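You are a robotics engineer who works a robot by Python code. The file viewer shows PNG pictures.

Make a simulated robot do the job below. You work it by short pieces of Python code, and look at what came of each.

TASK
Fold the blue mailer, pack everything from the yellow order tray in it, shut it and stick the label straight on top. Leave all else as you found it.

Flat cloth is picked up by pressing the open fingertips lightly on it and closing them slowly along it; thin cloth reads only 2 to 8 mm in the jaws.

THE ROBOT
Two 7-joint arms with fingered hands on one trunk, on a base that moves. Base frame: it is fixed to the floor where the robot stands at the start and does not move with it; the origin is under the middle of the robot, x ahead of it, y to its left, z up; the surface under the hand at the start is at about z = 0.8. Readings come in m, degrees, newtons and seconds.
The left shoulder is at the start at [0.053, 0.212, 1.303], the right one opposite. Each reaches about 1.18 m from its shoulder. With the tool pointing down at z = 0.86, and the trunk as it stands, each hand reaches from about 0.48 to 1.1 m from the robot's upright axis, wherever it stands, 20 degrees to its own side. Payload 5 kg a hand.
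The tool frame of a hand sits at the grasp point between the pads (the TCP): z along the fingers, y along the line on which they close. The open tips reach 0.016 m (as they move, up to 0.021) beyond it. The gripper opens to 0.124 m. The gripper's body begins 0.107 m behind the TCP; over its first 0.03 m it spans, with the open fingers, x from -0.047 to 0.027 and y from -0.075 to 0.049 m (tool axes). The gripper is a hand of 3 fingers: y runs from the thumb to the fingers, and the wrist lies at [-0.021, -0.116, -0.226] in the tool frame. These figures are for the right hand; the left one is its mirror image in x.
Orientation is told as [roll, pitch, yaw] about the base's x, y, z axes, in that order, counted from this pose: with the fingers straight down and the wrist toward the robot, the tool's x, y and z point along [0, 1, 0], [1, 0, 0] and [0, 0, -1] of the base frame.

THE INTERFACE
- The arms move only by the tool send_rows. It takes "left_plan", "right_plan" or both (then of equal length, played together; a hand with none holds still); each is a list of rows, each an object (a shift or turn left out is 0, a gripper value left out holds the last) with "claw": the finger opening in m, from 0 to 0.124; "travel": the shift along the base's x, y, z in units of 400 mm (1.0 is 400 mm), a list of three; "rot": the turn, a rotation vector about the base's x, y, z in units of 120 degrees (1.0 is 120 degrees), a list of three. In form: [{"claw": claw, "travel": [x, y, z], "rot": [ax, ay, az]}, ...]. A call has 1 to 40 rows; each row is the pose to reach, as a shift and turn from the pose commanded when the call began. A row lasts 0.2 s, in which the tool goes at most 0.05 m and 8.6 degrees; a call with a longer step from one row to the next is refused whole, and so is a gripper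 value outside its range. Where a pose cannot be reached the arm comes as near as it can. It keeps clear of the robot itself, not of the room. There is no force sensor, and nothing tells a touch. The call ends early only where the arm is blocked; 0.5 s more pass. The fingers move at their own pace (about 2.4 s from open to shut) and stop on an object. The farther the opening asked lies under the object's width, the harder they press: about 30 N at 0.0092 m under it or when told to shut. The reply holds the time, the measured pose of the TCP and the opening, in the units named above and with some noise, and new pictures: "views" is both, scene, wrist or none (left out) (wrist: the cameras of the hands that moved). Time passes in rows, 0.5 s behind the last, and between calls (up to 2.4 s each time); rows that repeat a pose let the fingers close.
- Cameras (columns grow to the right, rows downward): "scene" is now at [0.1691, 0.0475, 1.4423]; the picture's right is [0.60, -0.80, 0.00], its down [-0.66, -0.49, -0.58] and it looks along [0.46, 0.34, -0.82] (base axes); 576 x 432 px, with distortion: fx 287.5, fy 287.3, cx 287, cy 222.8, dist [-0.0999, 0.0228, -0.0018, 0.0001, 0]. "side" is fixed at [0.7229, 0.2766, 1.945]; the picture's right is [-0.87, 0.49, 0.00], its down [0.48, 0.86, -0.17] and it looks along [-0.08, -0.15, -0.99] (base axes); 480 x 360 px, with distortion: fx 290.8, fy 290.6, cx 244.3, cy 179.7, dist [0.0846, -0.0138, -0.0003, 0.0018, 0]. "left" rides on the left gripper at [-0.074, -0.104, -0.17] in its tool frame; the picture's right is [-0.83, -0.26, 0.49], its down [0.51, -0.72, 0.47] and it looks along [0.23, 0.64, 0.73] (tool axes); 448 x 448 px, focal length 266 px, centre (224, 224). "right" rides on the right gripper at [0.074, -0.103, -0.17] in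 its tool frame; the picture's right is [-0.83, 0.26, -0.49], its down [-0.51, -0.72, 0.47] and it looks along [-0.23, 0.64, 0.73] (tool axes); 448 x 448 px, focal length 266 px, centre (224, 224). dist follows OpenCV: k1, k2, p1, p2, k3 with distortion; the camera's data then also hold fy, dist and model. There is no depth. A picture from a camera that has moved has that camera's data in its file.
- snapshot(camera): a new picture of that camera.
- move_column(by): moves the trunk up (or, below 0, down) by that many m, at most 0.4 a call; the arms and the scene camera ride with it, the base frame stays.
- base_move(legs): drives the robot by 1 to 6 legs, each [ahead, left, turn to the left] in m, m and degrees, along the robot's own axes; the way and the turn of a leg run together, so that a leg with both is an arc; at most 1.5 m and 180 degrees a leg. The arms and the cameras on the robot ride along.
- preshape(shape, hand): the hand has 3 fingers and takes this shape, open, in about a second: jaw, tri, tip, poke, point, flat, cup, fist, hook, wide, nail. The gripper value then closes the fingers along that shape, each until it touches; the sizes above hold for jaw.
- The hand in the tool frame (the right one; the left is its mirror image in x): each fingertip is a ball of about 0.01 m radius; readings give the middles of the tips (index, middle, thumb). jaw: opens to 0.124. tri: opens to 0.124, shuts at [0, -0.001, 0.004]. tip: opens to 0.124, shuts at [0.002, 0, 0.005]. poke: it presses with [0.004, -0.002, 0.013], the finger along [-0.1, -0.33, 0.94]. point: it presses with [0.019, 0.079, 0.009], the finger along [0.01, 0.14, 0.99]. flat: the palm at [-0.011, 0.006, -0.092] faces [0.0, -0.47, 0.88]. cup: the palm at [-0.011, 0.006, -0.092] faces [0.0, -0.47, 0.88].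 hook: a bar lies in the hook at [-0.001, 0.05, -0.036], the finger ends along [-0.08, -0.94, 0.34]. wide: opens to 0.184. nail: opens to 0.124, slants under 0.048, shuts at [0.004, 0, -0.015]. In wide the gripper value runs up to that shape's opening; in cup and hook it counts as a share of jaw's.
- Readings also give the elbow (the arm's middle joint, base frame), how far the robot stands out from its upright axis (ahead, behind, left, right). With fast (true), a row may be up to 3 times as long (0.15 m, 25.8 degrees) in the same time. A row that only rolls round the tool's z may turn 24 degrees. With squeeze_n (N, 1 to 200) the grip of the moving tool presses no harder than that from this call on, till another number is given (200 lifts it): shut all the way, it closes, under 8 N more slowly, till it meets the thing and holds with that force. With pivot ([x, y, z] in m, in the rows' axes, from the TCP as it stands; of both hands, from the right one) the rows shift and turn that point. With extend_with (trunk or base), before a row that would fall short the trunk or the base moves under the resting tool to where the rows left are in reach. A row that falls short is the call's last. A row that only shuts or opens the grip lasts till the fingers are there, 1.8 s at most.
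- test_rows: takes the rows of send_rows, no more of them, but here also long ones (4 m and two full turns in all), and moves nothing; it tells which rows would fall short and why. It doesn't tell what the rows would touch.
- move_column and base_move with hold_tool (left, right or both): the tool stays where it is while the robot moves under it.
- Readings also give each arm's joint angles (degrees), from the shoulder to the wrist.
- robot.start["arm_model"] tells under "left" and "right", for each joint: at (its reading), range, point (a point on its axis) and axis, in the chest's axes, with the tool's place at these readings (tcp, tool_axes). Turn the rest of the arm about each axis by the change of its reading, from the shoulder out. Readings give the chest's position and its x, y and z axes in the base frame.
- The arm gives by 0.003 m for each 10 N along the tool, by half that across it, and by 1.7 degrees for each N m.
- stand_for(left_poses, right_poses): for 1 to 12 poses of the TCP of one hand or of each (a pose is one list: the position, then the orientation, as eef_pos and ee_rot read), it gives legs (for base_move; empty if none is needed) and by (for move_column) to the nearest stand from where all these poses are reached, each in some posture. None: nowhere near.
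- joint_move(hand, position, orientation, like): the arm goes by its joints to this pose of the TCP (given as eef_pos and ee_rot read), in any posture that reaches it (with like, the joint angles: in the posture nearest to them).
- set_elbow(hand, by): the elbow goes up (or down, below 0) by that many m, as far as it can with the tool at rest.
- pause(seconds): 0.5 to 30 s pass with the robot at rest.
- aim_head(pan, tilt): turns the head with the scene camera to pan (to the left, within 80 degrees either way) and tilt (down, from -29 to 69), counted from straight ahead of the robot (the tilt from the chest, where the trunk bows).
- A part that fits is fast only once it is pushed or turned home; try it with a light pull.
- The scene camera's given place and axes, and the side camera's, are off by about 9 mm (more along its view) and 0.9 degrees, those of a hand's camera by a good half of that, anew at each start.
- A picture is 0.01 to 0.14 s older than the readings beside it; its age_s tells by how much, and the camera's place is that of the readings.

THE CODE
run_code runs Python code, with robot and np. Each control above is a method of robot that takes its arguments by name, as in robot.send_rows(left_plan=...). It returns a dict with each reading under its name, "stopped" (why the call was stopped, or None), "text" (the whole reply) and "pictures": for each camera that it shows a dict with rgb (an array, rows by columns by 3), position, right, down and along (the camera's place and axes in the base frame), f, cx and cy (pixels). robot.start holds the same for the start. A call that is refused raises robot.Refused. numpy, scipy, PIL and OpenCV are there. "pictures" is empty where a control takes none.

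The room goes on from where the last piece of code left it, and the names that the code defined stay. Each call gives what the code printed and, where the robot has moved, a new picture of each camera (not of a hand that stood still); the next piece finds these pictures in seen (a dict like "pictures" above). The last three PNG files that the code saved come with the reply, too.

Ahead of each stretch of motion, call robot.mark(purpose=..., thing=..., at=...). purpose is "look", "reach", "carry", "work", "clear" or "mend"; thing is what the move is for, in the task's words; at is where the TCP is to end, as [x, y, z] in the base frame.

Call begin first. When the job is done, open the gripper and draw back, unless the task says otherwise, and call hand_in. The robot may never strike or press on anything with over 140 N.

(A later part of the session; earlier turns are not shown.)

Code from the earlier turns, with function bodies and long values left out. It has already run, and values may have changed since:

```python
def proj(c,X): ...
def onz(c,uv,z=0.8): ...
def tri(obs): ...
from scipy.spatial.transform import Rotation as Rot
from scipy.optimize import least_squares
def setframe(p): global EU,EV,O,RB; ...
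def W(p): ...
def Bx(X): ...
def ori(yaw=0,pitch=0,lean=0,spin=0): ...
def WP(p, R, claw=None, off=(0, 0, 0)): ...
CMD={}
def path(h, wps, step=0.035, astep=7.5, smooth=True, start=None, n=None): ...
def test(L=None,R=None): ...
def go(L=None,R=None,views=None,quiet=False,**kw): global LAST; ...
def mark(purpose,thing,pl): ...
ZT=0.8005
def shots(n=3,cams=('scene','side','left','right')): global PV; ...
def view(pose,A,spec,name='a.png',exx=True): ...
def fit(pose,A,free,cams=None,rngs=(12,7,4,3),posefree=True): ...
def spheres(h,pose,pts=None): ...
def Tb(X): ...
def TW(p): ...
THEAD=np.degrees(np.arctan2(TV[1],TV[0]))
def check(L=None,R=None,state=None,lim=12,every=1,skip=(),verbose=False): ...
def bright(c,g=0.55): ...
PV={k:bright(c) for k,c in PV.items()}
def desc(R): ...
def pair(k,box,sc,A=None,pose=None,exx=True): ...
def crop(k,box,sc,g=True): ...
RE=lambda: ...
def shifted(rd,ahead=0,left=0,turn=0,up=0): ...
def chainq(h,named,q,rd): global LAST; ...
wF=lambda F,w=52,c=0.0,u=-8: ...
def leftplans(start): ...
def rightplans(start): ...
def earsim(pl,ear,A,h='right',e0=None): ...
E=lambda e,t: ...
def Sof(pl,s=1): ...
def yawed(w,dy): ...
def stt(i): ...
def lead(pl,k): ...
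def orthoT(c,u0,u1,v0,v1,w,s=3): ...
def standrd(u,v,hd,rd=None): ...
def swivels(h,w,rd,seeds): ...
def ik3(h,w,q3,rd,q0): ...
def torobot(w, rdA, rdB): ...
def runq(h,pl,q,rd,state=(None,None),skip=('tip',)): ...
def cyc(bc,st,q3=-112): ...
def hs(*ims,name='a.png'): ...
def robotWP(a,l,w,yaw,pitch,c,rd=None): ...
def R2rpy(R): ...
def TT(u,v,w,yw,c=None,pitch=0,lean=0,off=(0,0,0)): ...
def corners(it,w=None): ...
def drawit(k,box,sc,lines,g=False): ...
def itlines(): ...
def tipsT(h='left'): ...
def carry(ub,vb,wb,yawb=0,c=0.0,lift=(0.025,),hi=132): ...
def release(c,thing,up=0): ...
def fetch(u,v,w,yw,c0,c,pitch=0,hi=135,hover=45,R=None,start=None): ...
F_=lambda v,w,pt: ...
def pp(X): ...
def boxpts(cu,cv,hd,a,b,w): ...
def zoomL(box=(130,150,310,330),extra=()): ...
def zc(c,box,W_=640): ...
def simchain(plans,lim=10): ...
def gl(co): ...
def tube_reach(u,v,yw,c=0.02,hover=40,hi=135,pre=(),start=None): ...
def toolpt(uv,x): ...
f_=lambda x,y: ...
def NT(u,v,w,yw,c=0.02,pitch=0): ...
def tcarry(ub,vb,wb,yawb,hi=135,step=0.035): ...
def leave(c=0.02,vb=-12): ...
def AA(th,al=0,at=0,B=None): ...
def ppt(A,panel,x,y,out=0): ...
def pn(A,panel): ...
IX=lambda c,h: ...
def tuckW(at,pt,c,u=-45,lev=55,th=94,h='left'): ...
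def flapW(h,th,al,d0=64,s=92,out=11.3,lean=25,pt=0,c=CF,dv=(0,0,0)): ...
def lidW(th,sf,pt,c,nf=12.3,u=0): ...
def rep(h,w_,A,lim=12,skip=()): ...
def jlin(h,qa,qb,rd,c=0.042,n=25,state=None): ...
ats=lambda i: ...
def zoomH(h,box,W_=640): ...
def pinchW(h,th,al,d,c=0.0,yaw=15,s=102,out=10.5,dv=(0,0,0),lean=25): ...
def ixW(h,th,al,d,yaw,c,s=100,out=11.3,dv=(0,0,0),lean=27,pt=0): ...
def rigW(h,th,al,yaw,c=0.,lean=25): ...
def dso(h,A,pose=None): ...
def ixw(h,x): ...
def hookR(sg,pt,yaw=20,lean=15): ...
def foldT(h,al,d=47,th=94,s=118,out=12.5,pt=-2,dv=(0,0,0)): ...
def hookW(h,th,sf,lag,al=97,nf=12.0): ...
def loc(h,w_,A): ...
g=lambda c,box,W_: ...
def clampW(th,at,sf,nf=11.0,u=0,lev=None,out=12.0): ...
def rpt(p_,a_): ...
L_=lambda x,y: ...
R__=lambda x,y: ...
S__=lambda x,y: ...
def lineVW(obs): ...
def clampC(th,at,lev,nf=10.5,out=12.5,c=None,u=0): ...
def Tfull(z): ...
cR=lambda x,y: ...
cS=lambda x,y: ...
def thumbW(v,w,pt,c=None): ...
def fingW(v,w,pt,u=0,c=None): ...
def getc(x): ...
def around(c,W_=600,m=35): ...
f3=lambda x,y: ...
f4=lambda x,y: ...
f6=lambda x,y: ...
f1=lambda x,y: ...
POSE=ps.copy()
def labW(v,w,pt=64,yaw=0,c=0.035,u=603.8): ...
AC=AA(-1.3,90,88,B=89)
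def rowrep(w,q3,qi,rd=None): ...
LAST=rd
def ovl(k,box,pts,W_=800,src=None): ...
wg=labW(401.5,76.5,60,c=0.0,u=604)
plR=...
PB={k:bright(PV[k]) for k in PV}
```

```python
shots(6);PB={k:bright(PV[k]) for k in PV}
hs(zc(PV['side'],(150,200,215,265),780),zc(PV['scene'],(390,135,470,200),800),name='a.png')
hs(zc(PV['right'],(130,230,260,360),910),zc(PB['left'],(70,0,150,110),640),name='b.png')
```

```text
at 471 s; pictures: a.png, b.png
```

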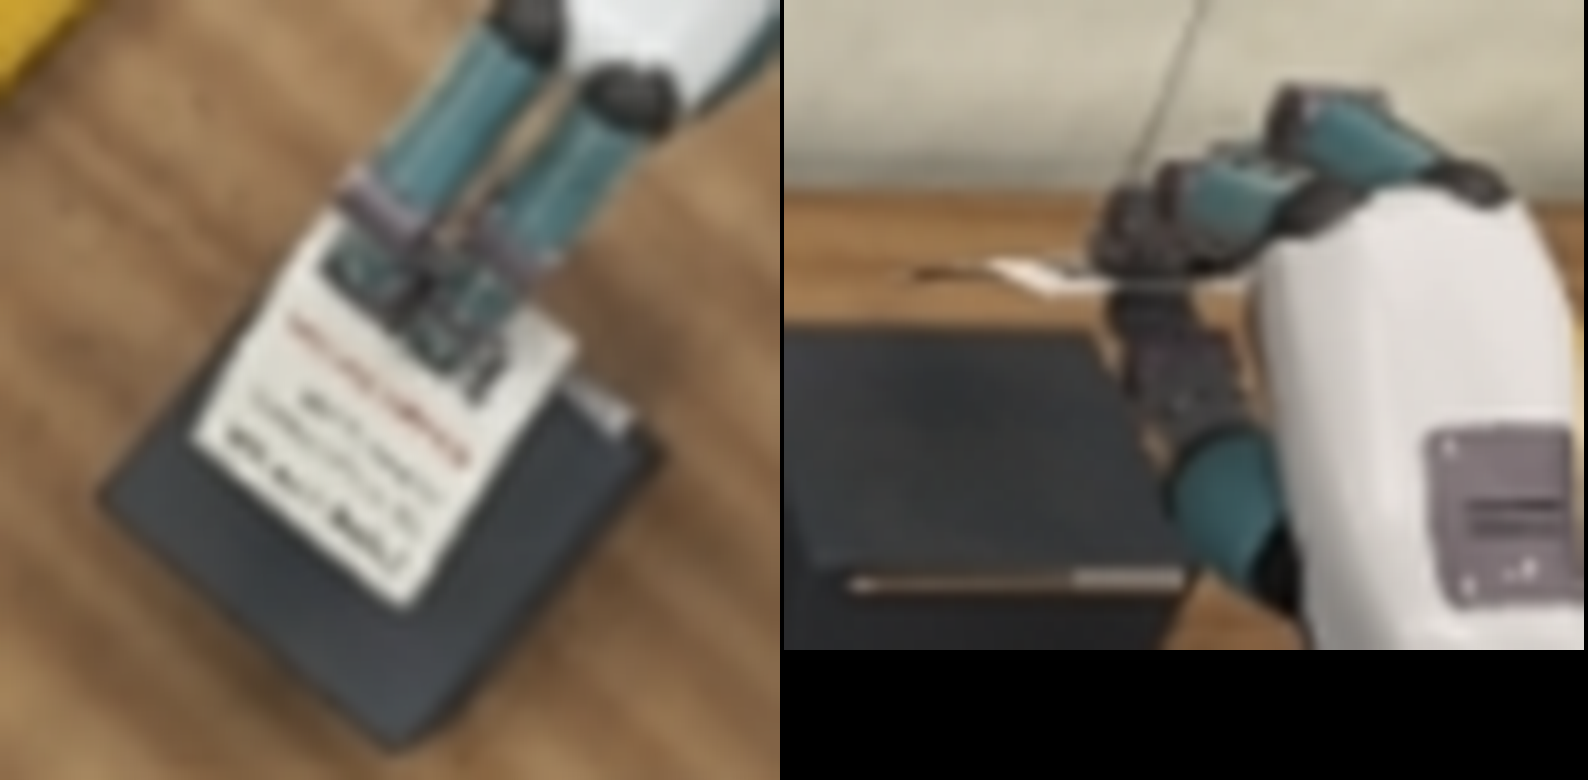

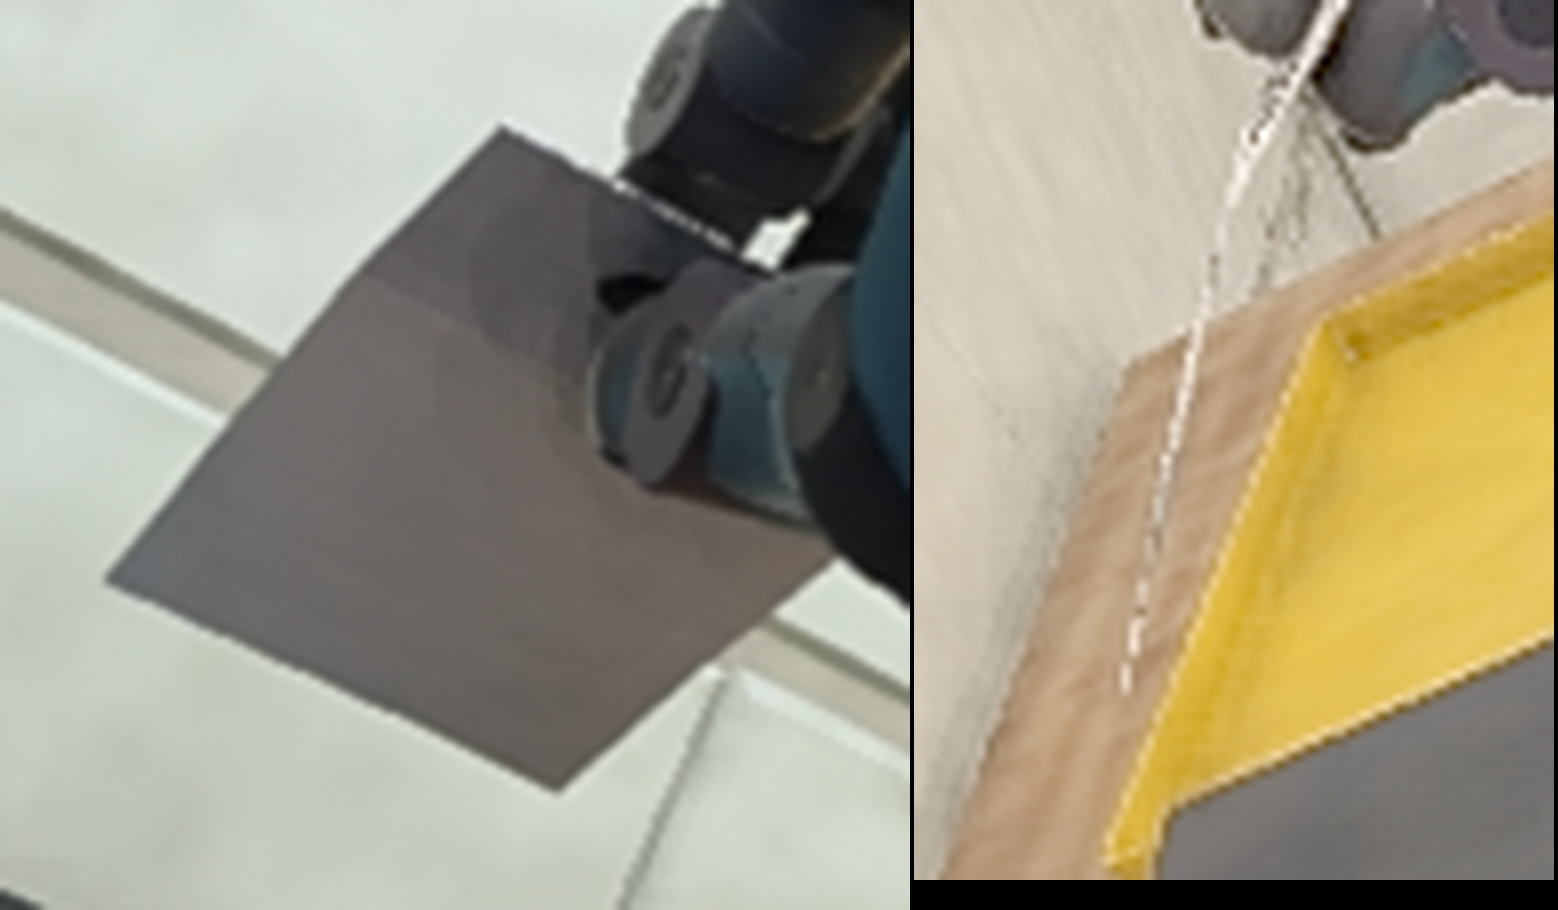

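```python
def zp(x,y,o,s): return (o[0]+x/s-0.5,o[1]+y/s-0.5)
oR=((130,230),7);oS=((150,200),12);oC=((390,135),10);oL=((70,0),8)
obs={'NL':[('right',zp(501,124,*oR)),('side',zp(578,345,*oS)),('scene',zp(1042-784,294,*oC))],
 'KL':[('right',zp(356,273,*oR)),('scene',zp(990-784,260,*oC)),('left',zp(1229-914,208,*oL))],
 'FL':[('right',zp(104,581,*oR)),('side',zp(404,612,*oS)),('scene',zp(905-784,278,*oC)),('left',zp(1124-914,695,*oL))],
 'FR':[('right',zp(557,795,*oR)),('side',zp(189,436,*oS))]}
for k,o in obs.items():
    X,e=tri([(PV[c],uv) for c,uv in o]);print(k,Tb(X).round(1),np.round(e,1))
# model: near edge centre (table mm), yaw, roll, slope1, slope2, kink position
LW,LL=76.,114.
def labpts(z,S,side):
    u,v,w,yw,ro,s1,s2,sk,cv=z
    R_=(Rot.from_euler('z',yw,degrees=True)*Rot.from_euler('x',-s1,degrees=True)*Rot.from_euler('y',ro,degrees=True)).as_matrix()
    out=[]
    for s in np.atleast_1d(S):
        y=min(s,sk);zz=0
        if s>sk:
            t=np.linspace(0,s-sk,20);tm=(t[1:]+t[:-1])/2;a=np.radians(s2-s1+cv*(tm/(LL-sk)-0.5));y+=(np.cos(a)*np.diff(t)).sum();zz=-(np.sin(a)*np.diff(t)).sum()
        out.append(np.array([u,v,w])+R_@np.array([side*LW/2,y,zz]))
    return np.array(out)
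def edged(c,P_,uv):
    q=proj(c,TW(P_));a=q[:-1];b=q[1:];t=np.clip(((np.array(uv)-a)*(b-a)).sum(1)/((b-a)**2).sum(1),0,1);d=np.array(uv)-(a+(b-a)*t[:,None]);i=np.linalg.norm(d,axis=1).argmin();n=(b-a)[i]/np.linalg.norm((b-a)[i]);return d[i,0]*n[1]-d[i,1]*n[0]
def res(z,cams):
    P_={'NL':labpts(z,0,-1)[0],'KL':labpts(z,z[7],-1)[0],'FL':labpts(z,LL,-1)[0],'FR':labpts(z,LL,1)[0]};r=[]
    for k,o in obs.items():
        for c,uv in o:
            if c in cams: r+=list((proj(PV[c],TW(P_[k]))[0]-uv)*(0.5 if k=='KL' or c=='scene' else 1))
    S=np.linspace(0,LL,20)
    r.append(edged(PV['right'],labpts(z,S,1),zp(835,560,*oR)));r.append(edged(PV['right'],labpts(z,S,-1),zp(230,413,*oR)))
    r.append(edged(PV['right'],np.r_[labpts(z,0,-1),labpts(z,0,1)],zp(735,248,*oR)))
    if 'side' in cams: r.append(edged(PV['side'],labpts(z,S,1),zp(335,208,*oS)))
    r.append(z[8]/10)
    return np.array(r)
for cams in (('right','side','scene','left'),('right',),('right','left')):
    o=least_squares(res,[604,393,192,0,0,30,48,28,0],args=(cams,));z=o.x
    print(cams,z.round(1),'rms %.2f'%np.sqrt(np.mean(o.fun**2)),'far',labpts(z,LL,-1).round(1),labpts(z,LL,1).round(1))
    if len(cams)==4: ZL=z.copy()
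print(Tb(LAST['right_eef_pos']))
p_,a_=fit(POSE,AA(-2,90,88,B=89.5),['F'],cams=['scene','side','left']);print(Tb(p_[:3]),p_[3]-THEAD)
view(p_,a_,[('scene',6,(265,190,400,285)),('side',7,(220,190,325,295))],name='a.png',exx=False)
```

```text
NL [565.6 392.8 192.2] [1.2 0.2 0.4]
KL [566.3 425.1 175.4] [0.7 0.5 0.9]
FL [567.9 482.3 126.4] [2.1 1.4 2.1 1.8]
FR [642.4 486.5 126.4] [0.2 0.1]
('right', 'side', 'scene', 'left') [603.7 391.5 193.7   0.5  -1.4  27.   41.2  38.5   3.6] rms 0.59 far [[565.3 481.7 125.6]] [[641.3 483.3 127.3]]
('right',) [604.2 394.  193.9   0.4  -0.8  27.4  41.6  39.5   2.6] rms 0.34 far [[565.8 484.2 125.8]] [[641.8 485.3 126.7]]
('right', 'left') [603.4 389.4 193.2   0.7  -1.2  25.7  41.6  39.8   2.1] rms 0.40 far [[564.8 479.9 126. ]] [[640.7 481.5 127.4]]
[601.374 405.216 186.5  ]
[26, 5, 35] rms 0.70 centre [ 1.462 10.202  1.5  ] heading 21.5 {'F': 73.7, 'B': 89.5, 'lid': 92.5, 'eFL': 90.0, 'eBL': 90.0, 'eFR': 90.0, 'eBR': 90.0, 'SL': 90.0, 'SR': 90.0, 'rL': 90.0, 'iL': 90.0, 'rR': 90.0, 'iR': 90.0, 'dL': 90.0, 'dR': 90.0, 'tuck': 88.0}
[348.759 293.886   1.5  ] -0.4911895984967458
at 471 s; pictures: a.png
```

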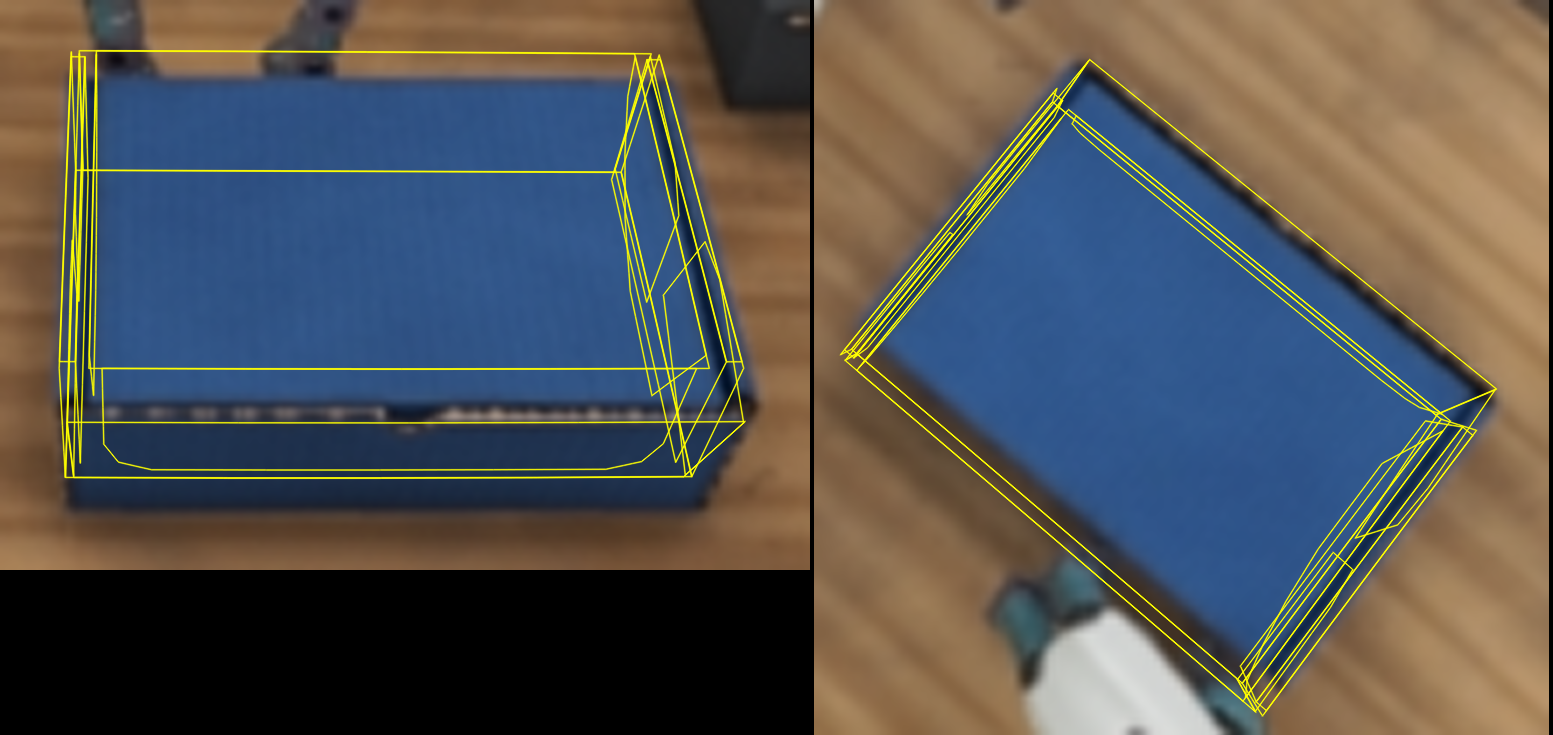

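```python
PVlab={k:dict(v) for k,v in PV.items()}
I1=orthoT(PB['scene'],195,505,170,390,82,2.5);I2=orthoT(PB['side'],195,505,170,390,82,2.5);I3=orthoT(PB['left'],195,505,170,390,82,2.5)
hs(np.array(I1),np.array(I2),name='a.png');I3=orthoT(PB['left'],195,505,170,390,82,4);I3.save('b.png')
```

```text
at 471 s; pictures: a.png, b.png
```

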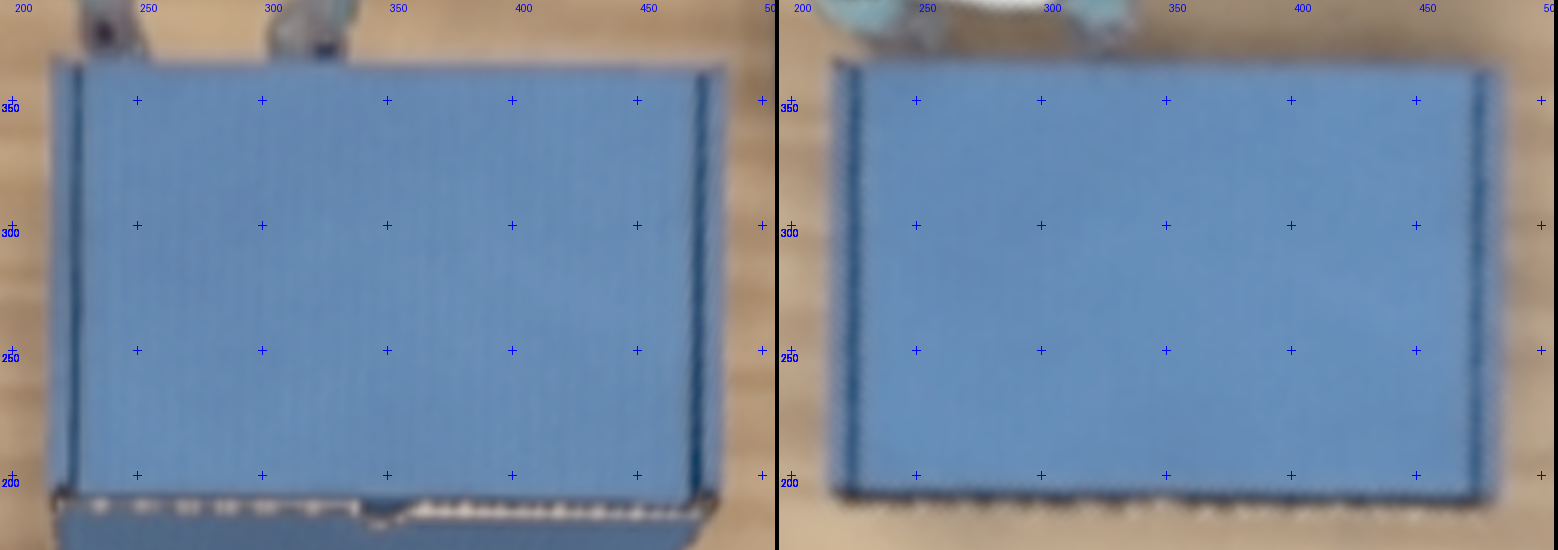

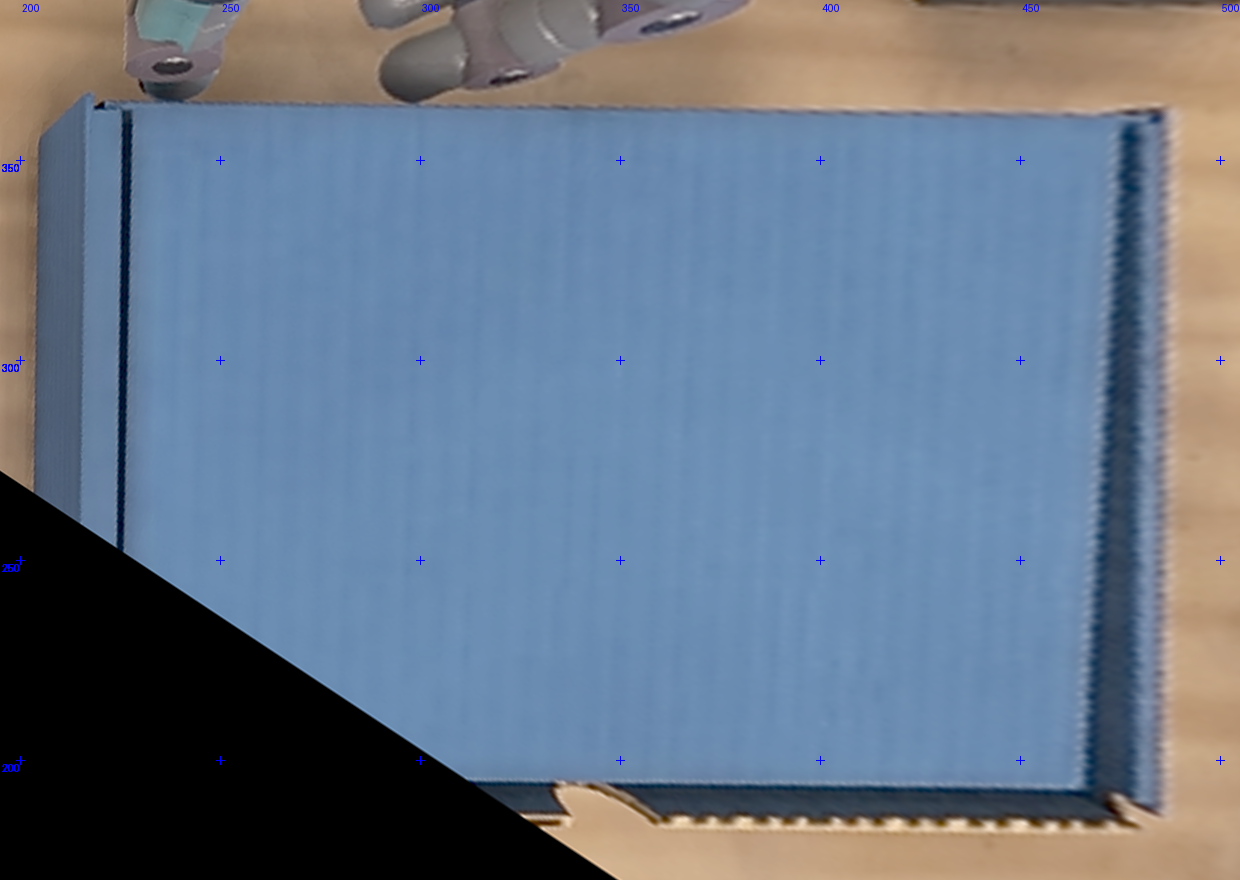

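```python
POSE=np.array([*TW((349.7,277,1.5)),THEAD-0.7]);setframe(POSE)
AC=AA(-1.5,90,88,B=89.5)
# label in the tool frame
Pt,Rt=np.array(LAST['right_eef_pos']),CMD['right'][1]
ZL2=np.array([603.9,392.2,193.5,0.5,-1.2,27.,41.4,38.5,3.])
LT={k:(TW(labpts(ZL2,s,sd)[0])-Pt)@Rt for k,(s,sd) in dict(NL=(0,-1),NR=(0,1),KL=(38,-1),KR=(38,1),FL=(114,-1),FR=(114,1)).items()}
def labB(w): return {k:Bx(w[0]+w[1]@v).round(1) for k,v in LT.items()}
mid=(LT['NL']+LT['NR'])/2*1000;dirn=((LT['KL']+LT['KR'])/2*1000-mid)/38;PIN=mid+dirn*17;print('pinch in tool',PIN.round(1))
UL=12;YW=-1.1;LN=1.2
def labP(v,w,pt,c=0.0,u=None,yw=None): return WP((UL if u is None else u,v,w),ori(yaw=YW if yw is None else yw,pitch=pt,lean=LN),c,PIN)
print(Bx(Pt+Rt@PIN*0.001))
hov=labP(-21,152,70);print(labB(hov))
plR=path('right',[labP(45,188,67,u=205)+(0.032,),labP(-12,176,69,u=105)+(0.036,),hov+(0.024,)])
CL=0.022
RL_=hookR(-1,0,90,0)@Rot.from_euler('x',-2,degrees=True).as_matrix()
def tri3(v,w,c=None,u=None,R=None):
    c=CL if c is None else c
    return WP((UL if u is None else u,v,w),RL_ if R is None else R,c,(3.5,0,4))
for nm,w in (('pin',tri3(38,94)),):
    n_,X_,r_=spheres('left',w);print([(a,Bx(x).round(1).tolist()) for a,x in zip(n_,X_) if 'tip' in a or a in('cam','wrist')])
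plL=path('left',[(CMD['left'][0]+RB@np.array([0.004,0.008,0.035]),CMD['left'][1],0.040,0.012),tri3(100,135,u=-30,R=hookR(-1,0,87,6),c=0.028)+(0.018,),tri3(72,138,u=4)+(0.012,)],n=len(plR))
print(len(plR),len(plL))
check(plL,plR,state=(POSE,AC),lim=8,verbose=3)
# label corners against the left hand and the box
for i in range(len(plR)):
    lb=labB(plR[i]);n_,X_,r_=spheres('left',plL[min(i,len(plL)-1)]);Xb=Bx(X_)
    S=np.array([lb['KL']*(1-a)*(1-b)+lb['KR']*a*(1-b)+lb['FL']*(1-a)*b+lb['FR']*a*b for a in np.linspace(0,1,5) for b in np.linspace(0,1,5)])
    print(i,lb['FL'],int((np.linalg.norm(Xb[:,None]-S[None],axis=2)-r_[:,None]*1000).min()),end=' | ')
t=test(plL,plR)
```

```text
pinch in tool [-2.4  0.2  2.2]
[252.456 133.441 185.782]
{'NL': array([-26. , -36.6, 158.7]), 'NR': array([ 50. , -36.7, 158.6]), 'KL': array([-26. ,  -1.6, 143.8]), 'KR': array([ 50. ,  -1.8, 143.8]), 'FL': array([-25.9,  58.9,  97.8]), 'FR': array([50.1, 58.7, 97.7])}
[('ixtip', [33.0, 25.5, 93.9]), ('mdtip', [33.0, 50.5, 93.9]), ('thtip', [-9.5, 34.5, 94.4]), ('wrist', [-112.0, 55.5, 319.8]), ('cam', [-102.4, -42.5, 274.1])]
11 11
0  l q[ 98  24 -92  70 116 -58 -47] el[-134  130  384] r q[ 22  50 -19 114 -64 -33 107] el[ 811 -271  180]
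3  l q[100  24 -92  72 116 -59 -45] el[-137  133  402] r q[ 14  49 -20 124 -67 -41 103] el[ 803 -315  169]
6  l q[103  24 -93  79 112 -55 -41] el[-136  137  426] r q[ 14  41 -28 128 -74 -45  96] el[ 749 -326  119]
9  l q[104  24 -94  85 108 -50 -39] el[-139  137  428] r q[ 16  33 -34 126 -80 -47  93] el[ 695 -320   82]
10  l q[104  25 -94  87 106 -49 -38] el[-141  136  429] r q[ 17  31 -36 125 -82 -47  93] el[ 678 -315   72]
0 [202.  179.4 127.5] 210 | 1 [187.7 153.5 128.8] 190 | 2 [172.1 129.3 129.5] 173 | 3 [152.2 106.8 129.5] 152 | 4 [121.3  87.5 127. ] 117 | 5 [ 87.9  73.1 123.2] 83 | 6 [ 60.6  65.3 119.4] 53 | 7 [ 36.8  59.8 114.9] 35 | 8 [ 14.1  56.  109.7] 23 | 9 [ -7.   55.3 104. ] 25 | 10 [-25.9  58.9  97.8] 23 | every row is in reach
left fingertips at the last pose, as now bent (base frame): [[0.735, 0.346, 0.938], [0.757, 0.354, 0.938], [0.718, 0.411, 0.937]]
right fingertips at the last pose, as now bent (base frame): [[0.65, 0.352, 0.959], [0.658, 0.329, 0.96], [0.646, 0.342, 0.945]]
at 471 s; pictures: scene, side
```

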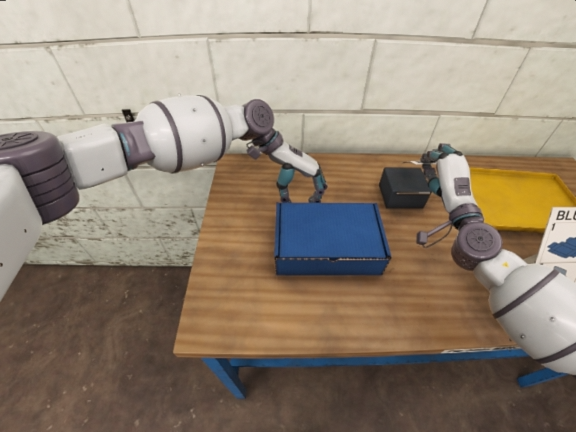

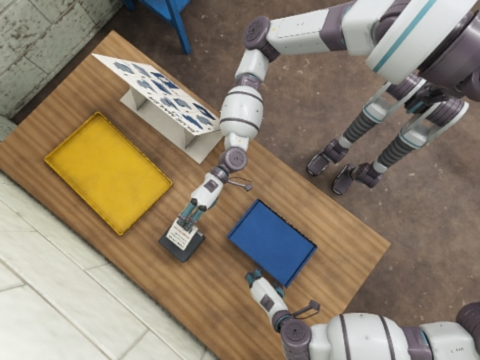

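```python
mark('carry','label',plR)
go(plL,plR)
shots(5);PB={k:bright(PV[k]) for k in PV}
lb=labB((np.array(LAST['right_eef_pos']),CMD['right'][1]));print(lb)
pts=[W(v) for v in lb.values()]+[W((sx*133.5,sy*88,82)) for sx in(-1,1) for sy in(-1,1)]
hs(ovl('right',(0,150,330,448),pts,800),ovl('left',(130,60,448,400),pts,760),name='a.png')
hs(ovl('scene',(265,170,400,285),pts,800),ovl('side',(220,190,325,295),pts,700),name='b.png')
```

```text
t 473.3 stopped None chest [-104. -605.  501.]
l tcp [  4.721  67.517 140.   ] err [ 0.861 -0.983 -1.998] 0.2deg grip 0.0218 tips [[22.5, 59.9, 137.6], [25.2, 83.1, 136.5], [-9.4, 65.9, 137.6]] el [-487. -148.  435.] q [104.  24. -95.  87. 107. -48. -38.]
r tcp [  8.349 -23.317 152.7  ] err [-1.228 -0.188  0.082] 0.2deg grip 0.0004 tips [[-0.3, -17.0, 158.2], [23.3, -16.2, 159.5], [7.6, -23.9, 144.0]] el [ 335. -585.   69.] q [ 17.  31. -36. 125. -82. -47.  92.]
{'NL': array([-27.3, -36.8, 158.8]), 'NR': array([ 48.7, -36.9, 158.7]), 'KL': array([-27.2,  -1.8, 143.9]), 'KR': array([ 48.8,  -1.9, 143.8]), 'FL': array([-27.1,  58.7,  97.9]), 'FR': array([48.9, 58.5, 97.8])}
at 473 s; pictures: scene, right, left, side, a.png, b.png
```

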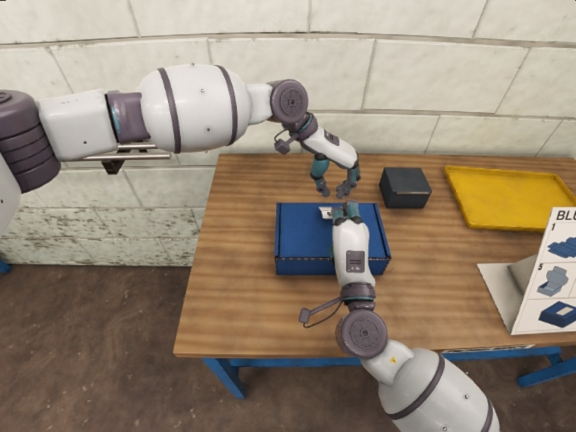

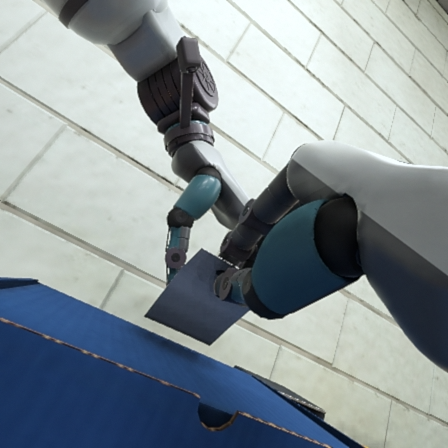

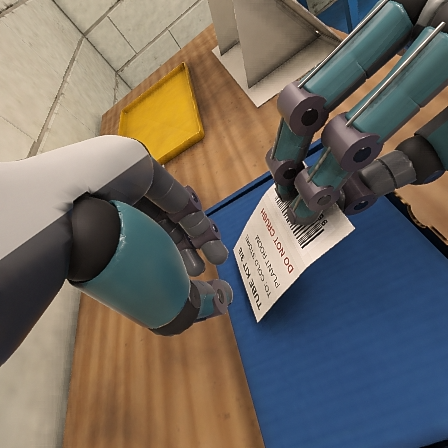

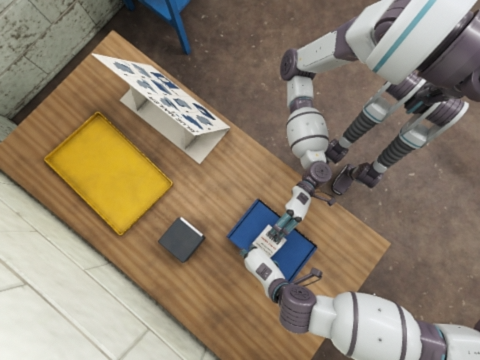

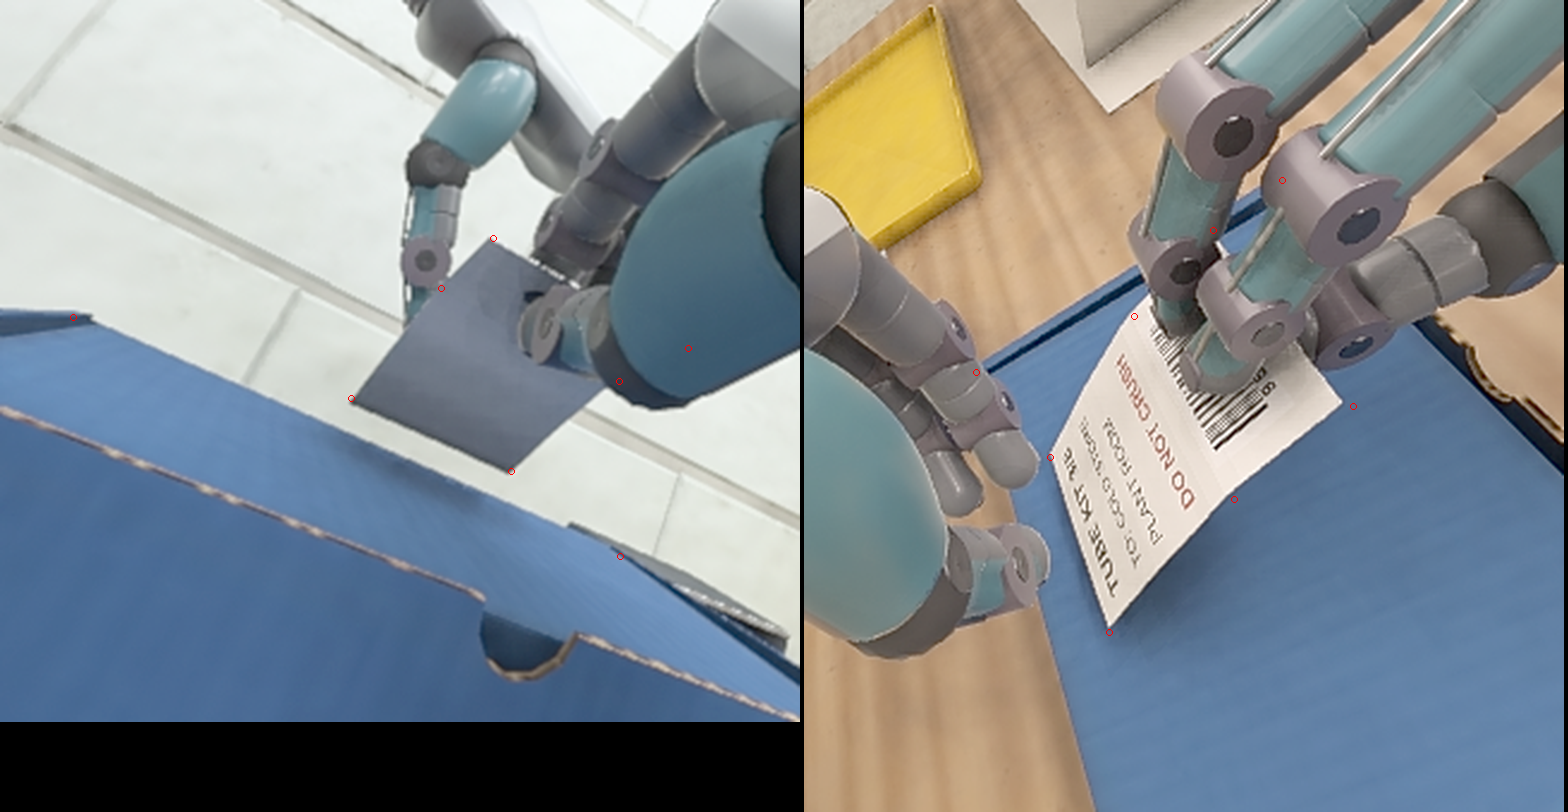

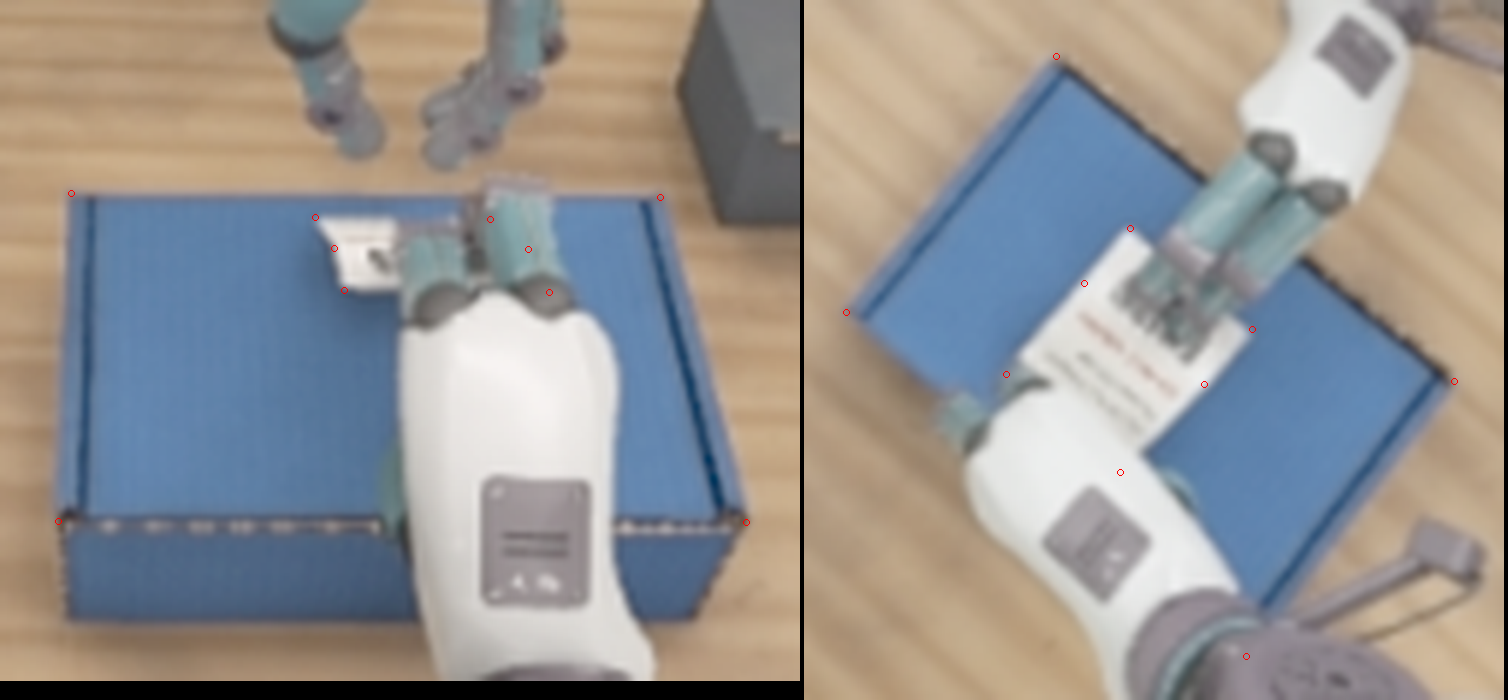

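```python
import cv2
from scipy.ndimage import map_coordinates
def edgeline(k,a,b,z,rng=5,n=24,ch=None):
    # a,b: rough box-frame end points (u,v) on height z; finds the strongest edge across; returns points in the box frame
    c=PV[k];im=c['rgb'].astype(float);g=im[...,0] if ch is None else ch(im);out=[]
    uva,uvb=proj(c,W([(*a,z),(*b,z)]));d=(uvb-uva)/np.linalg.norm(uvb-uva);nn=np.array([-d[1],d[0]])
    for f in np.linspace(0,1,n):
        p=proj(c,W((*(np.array(a)*(1-f)+np.array(b)*f),z)))[0];t=np.arange(-rng,rng+.01,.1);q=p+t[:,None]*nn
        pr=sum(map_coordinates(g,[(q+d*o)[:,1],(q+d*o)[:,0]],order=3,mode='nearest') for o in(-1,0,1));gr=np.abs(np.gradient(pr));i=gr.argmax()
        out.append(Bx(onz(c,q[i][None],ZT+z*0.001)[0]))
    out=np.array(out);al=np.abs(np.subtract(b,a)).argmax();x=out[:,al];y=out[:,1-al]
    ok=np.ones(n,bool)
    for _ in range(3):
        pf=np.polyfit(x[ok],y[ok],1);e=y-np.polyval(pf,x);ok=np.abs(e)<max(0.3,2*np.median(np.abs(e))*1.48)
    return 'head %.2f mid %.1f rms %.2f n%d'%(np.degrees(np.arctan(pf[0]))*(1 if al==0 else -1),np.polyval(pf,x.mean()),e[ok].std(),ok.sum())
print('left cam label far',edgeline('left',(-22,58.5),(42,58.5),97.5))
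print('left cam lid back',edgeline('left',(-75,87),(-30,87),82.5))
for k,(a,b) in dict(FL=((1110-804,630),(351,402)),FR=((1050-804,457),(511,472)),NL=((1342-804,402),(490,239))).items():
    X,e=tri([(PV['left'],zp(*a,(130,60),760/318)),(PV['right'],zp(*b,(0,150),800/330))]);print(k,Bx(X).round(1),np.round(e,1))
print('right cam label far',edgeline('right',(-22,58.5),(44,58.5),97.0))
print('right cam lid back',edgeline('right',(-110,86),(60,86),82.5))
print('scene lid back',edgeline('scene',(-115,87),(10,87),82,rng=3))
print('side label left',edgeline('side',(-27,-30),(-27,0),151,rng=3),' right',edgeline('side',(49,-30),(49,0),151,rng=3))
```

```text
left cam label far head -0.11 mid 58.5 rms 0.11 n24
left cam lid back head 0.07 mid 87.5 rms 0.04 n24
FL [-26.3  58.4  97. ] [0.5 0.4]
FR [49.1 58.7 97.8] [0.1 0.1]
NL [-26.5 -34.7 159.5] [2.3 1.7]
right cam label far head 5.12 mid 46.1 rms 1.99 n24
right cam lid back head -0.12 mid 102.8 rms 0.63 n23
scene lid back head 0.51 mid 87.6 rms 0.21 n24
side label left head -2.82 mid -28.0 rms 0.11 n24  right head -1.45 mid 49.9 rms 0.09 n24
at 473 s; pictures: none, as the robot has not moved
```

```python
plR=path('right',[labP(-21.5,137,70)+(0.009,),labP(-27.5,125,70)+(0.007,),labP(-31.5,113,70)+(0.007,)])
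plL=path('left',[tri3(58,132,u=9)+(0.006,),tri3(43,112)+(0.009,),tri3(40,98)+(0.007,),tri3(40,92.5)+(0.003,)])
print(len(plR),len(plL))
check(plL,plR,state=(POSE,AC),lim=9)
t=test(plL,plR)
```

```text
6 10
4  r:thmcp-F 6
5  r:thmcp-F 0 r:thip-lid 6 r:thmcp-tuck 7
6  r:thmcp-F 0 r:thip-lid 6 r:thmcp-tuck 7
7  l:mdtip-lid 5 r:thmcp-F 0 r:thip-lid 6 r:thmcp-tuck 7
8  l:mdtip-lid 2 r:thmcp-F 0 r:thip-lid 6 r:thmcp-tuck 7
9  l:mdtip-lid -0 r:thmcp-F 0 r:thip-lid 6 r:thmcp-tuck 7
every row is in reach
left fingertips at the last pose, as now bent (base frame): [[0.702, 0.341, 0.894], [0.724, 0.348, 0.893], [0.697, 0.373, 0.894]]
right fingertips at the last pose, as now bent (base frame): [[0.639, 0.348, 0.92], [0.648, 0.325, 0.921], [0.636, 0.338, 0.906]]
at 473 s; pictures: scene, side
```

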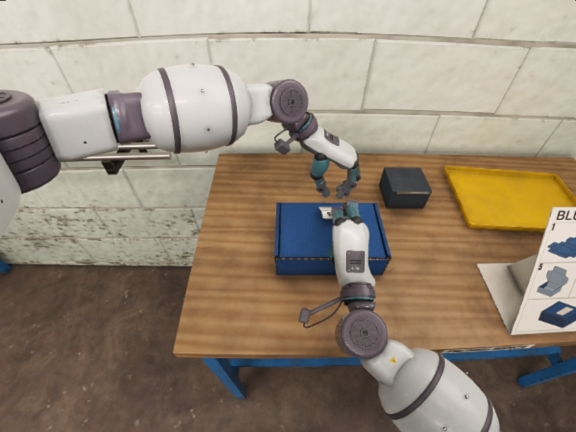

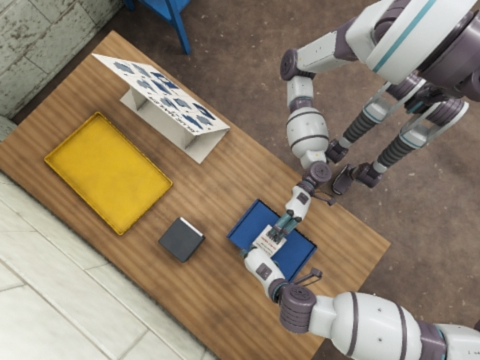

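```python
plR=path('right',[labP(-21.5,137.5,69.5)+(0.009,),labP(-27,125,66)+(0.007,),labP(-30.3,113,62)+(0.007,)])
check(plL,plR,state=(POSE,AC),lim=7)
mark('carry','label',plR)
go(plL,plR)
shots(3);PB={k:bright(PV[k]) for k in PV}
hs(zc(PB['right'],(60,170,320,400),800),zc(PB['left'],(170,120,448,380),760),name='a.png')
```

```text
6  HANDS ixdip-mdtip 34
7  l:mdtip-lid 5 HANDS ixdip-mdtip 34
8  l:mdtip-lid 2 HANDS ixdip-mdtip 34
9  l:mdtip-lid -0 HANDS ixdip-mdtip 35
t 475.6 stopped None chest [-104. -606.  502.]
l tcp [12.997 37.559 99.2  ] err [1.137 1.059 2.702] 0.2deg grip 0.0215 tips [[33.4, 29.9, 95.3], [32.7, 53.7, 94.1], [-8.0, 37.3, 95.2]] el [-491. -150.  415.] q [102.  25. -98.  90. 103. -44. -35.]
r tcp [  8.961 -31.928 113.5  ] err [-0.625  0.401 -0.415] 0.3deg grip 0.0004 tips [[0.7, -25.2, 119.4], [24.2, -24.5, 118.0], [8.1, -33.7, 105.0]] el [ 340. -596.   73.] q [ 16.  32. -36. 125. -72. -47.  87.]
at 476 s; pictures: scene, right, left, side, a.png
```

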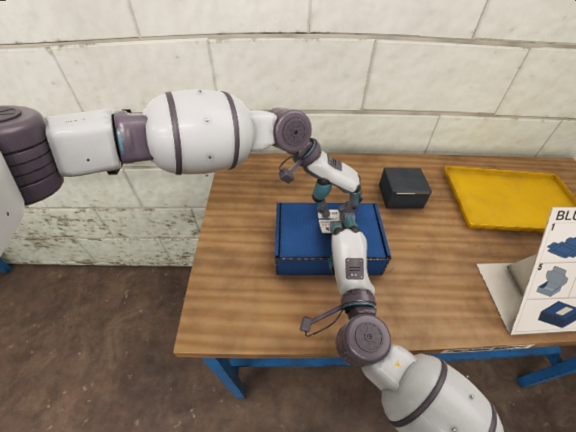

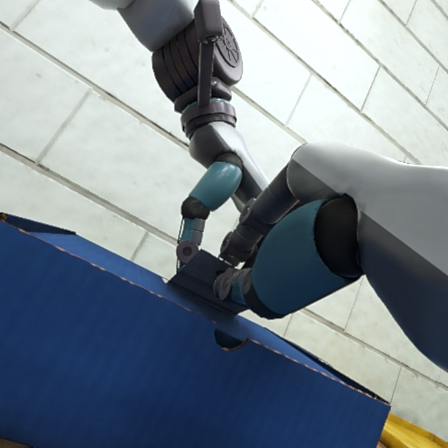

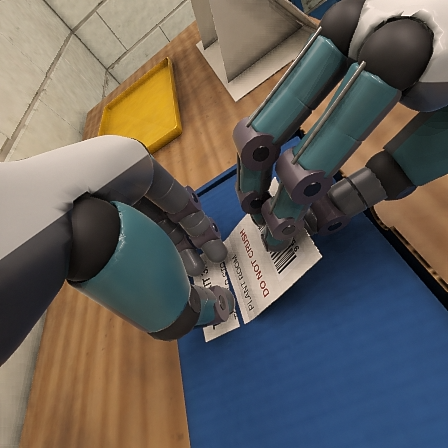

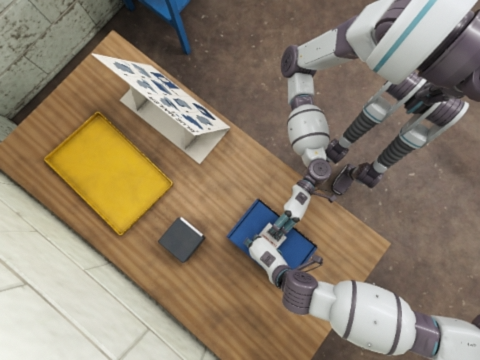

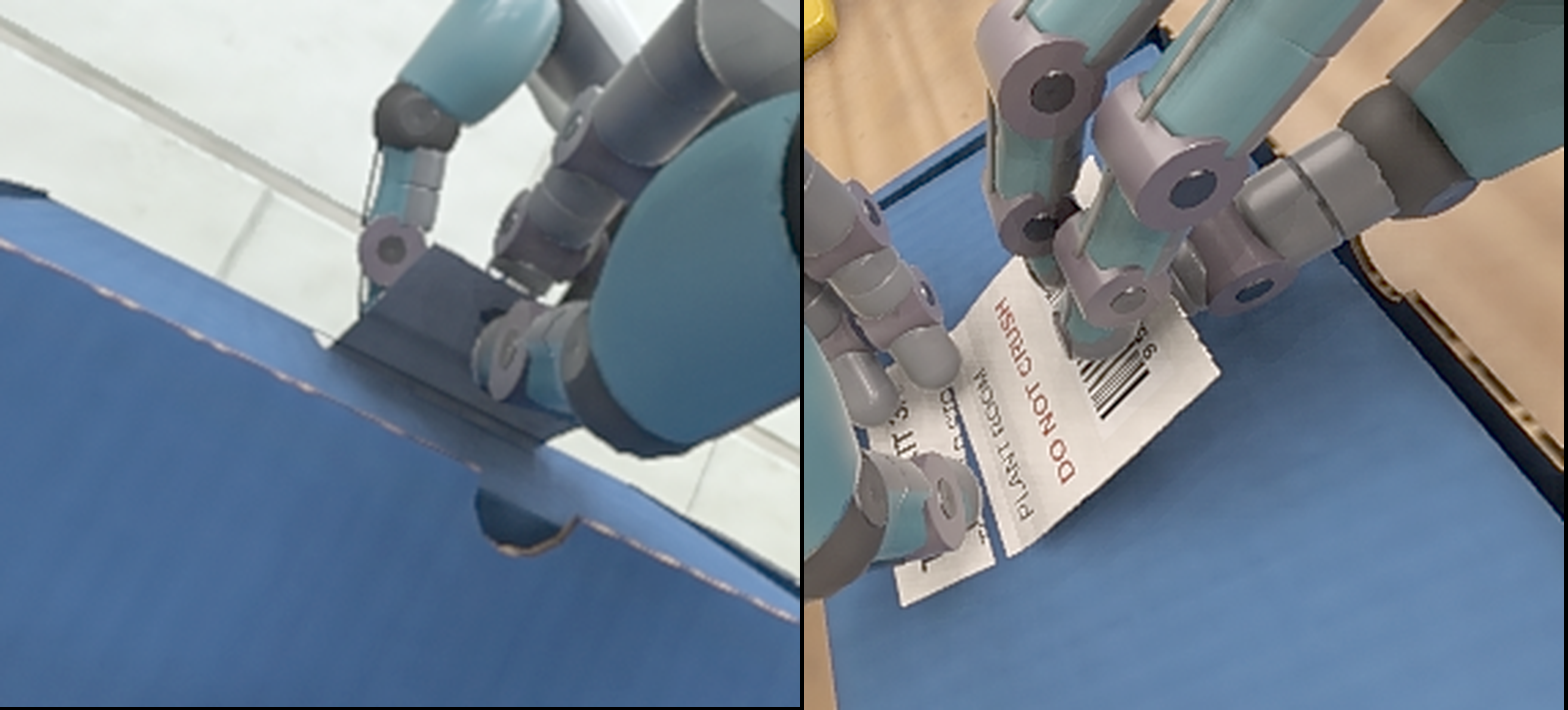

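```python
plR=path('right',[labP(-31,116.5,62,c=0.011),labP(-33,120,62,c=0.022),labP(-68,121,61,c=0.030)+(0.012,),labP(-105,140,56,c=0.045,u=35)+(0.022,),labP(-118,165,50,c=0.06,u=85)+(0.026,)])
print(len(plR));check(None,plR,state=(POSE,AC),lim=5,verbose=3,skip=())
t=test(None,plR)
```

```text
10
0  r q[ 16  31 -36 126 -72 -48  85] el[ 682 -324   75] l:mdtip-lid -0
1  l:mdtip-lid -0
2  l:mdtip-lid -0
3  r q[ 14  32 -36 128 -71 -49  84] el[ 686 -336   78] l:mdtip-lid -0
4  l:mdtip-lid -0
5  l:mdtip-lid -0
6  r q[  9  36 -35 136 -66 -52  79] el[ 713 -368   97] l:mdtip-lid -0
7  l:mdtip-lid -0
8  l:mdtip-lid -0
9  r IKERR 0.006 q[  7.  47. -29. 144. -49. -57.  76.] l:mdtip-lid -0
right hand would fall short: row 10 (row 10: joint 4 at its end (1 is at the shoulder); short by 0.012 m and 1.0 degrees; the last pose is in reach with the trunk moved by 0.05 m; with extend_with the robot looks for a place from which the rows are in reach)
right fingertips at the last pose, as now bent (base frame): [[0.587, 0.248, 0.97], [0.596, 0.226, 0.97], [0.58, 0.238, 0.959]]
at 476 s; pictures: scene, side
```

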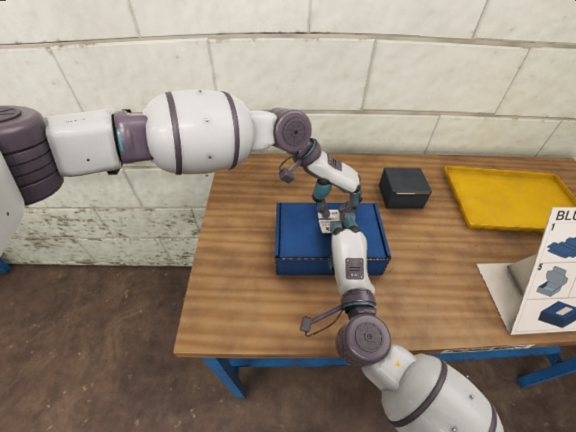

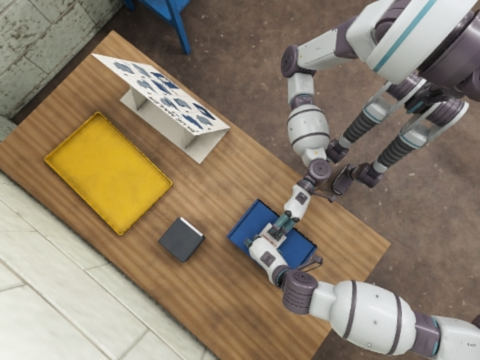

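```python
plR=path('right',[labP(-31,116.5,62,c=0.011),labP(-33,120,62,c=0.022),labP(-68,121,61,c=0.030)+(0.012,),labP(-100,138,58,c=0.045,u=45)+(0.022,),labP(-102,170,56,c=0.075,u=175)+(0.032,)])
print(len(plR));check(None,plR,state=(POSE,AC),lim=-1,verbose=4,skip=())
print(runq('right',plR,np.array(LAST['right_joint angles']),LAST,(POSE,AC))[1])
t=test(None,plR)
if 'every row' in t['text']:
    mark('clear','label',plR)
    go(None,plR)
    shots(3);PB={k:bright(PV[k]) for k in PV}
    hs(zc(PB['scene'],(265,170,400,285),800),zc(PB['left'],(170,120,448,380),760),name='a.png')
```

```text
12
0  r q[ 16  31 -36 126 -72 -48  85] el[ 682 -324   75]
4  r q[ 12  33 -36 130 -72 -49  84] el[ 690 -348   81]
8  r q[  5  43 -30 139 -64 -51  84] el[ 764 -384  139]
11  r q[ -4  57 -16 140 -57 -50  96] el[ 848 -392  240]
margin 3(j4) |q6|min 47 el_w 74..239 {'lid': (9, 'thip'), 'tuck': (9, 'thip')} 
every row is in reach
right fingertips at the last pose, as now bent (base frame): [[0.635, 0.17, 0.975], [0.643, 0.148, 0.976], [0.628, 0.16, 0.963]]
t 478.5 stopped None chest [-104. -605.  500.]
l tcp [ 13.408  35.037 100.1  ] err [ 1.548 -1.463  3.602] 0.4deg grip 0.0229 tips [[33.9, 27.4, 96.2], [33.0, 51.2, 95.0], [-8.4, 36.0, 96.5]] el [-492. -149.  416.] q [103.  25. -98.  90. 102. -44. -34.]
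r tcp [ 172.47  -104.213  172.2  ] err [-0.122 -0.286  1.073] 0.4deg grip 0.0536 tips [[165.1, -79.0, 201.2], [188.8, -77.9, 201.2], [170.7, -123.5, 138.4]] el [ 505. -663.  242.] q [ -4.  57. -15. 141. -57. -50.  96.]
at 479 s; pictures: scene, right, side, a.png
```

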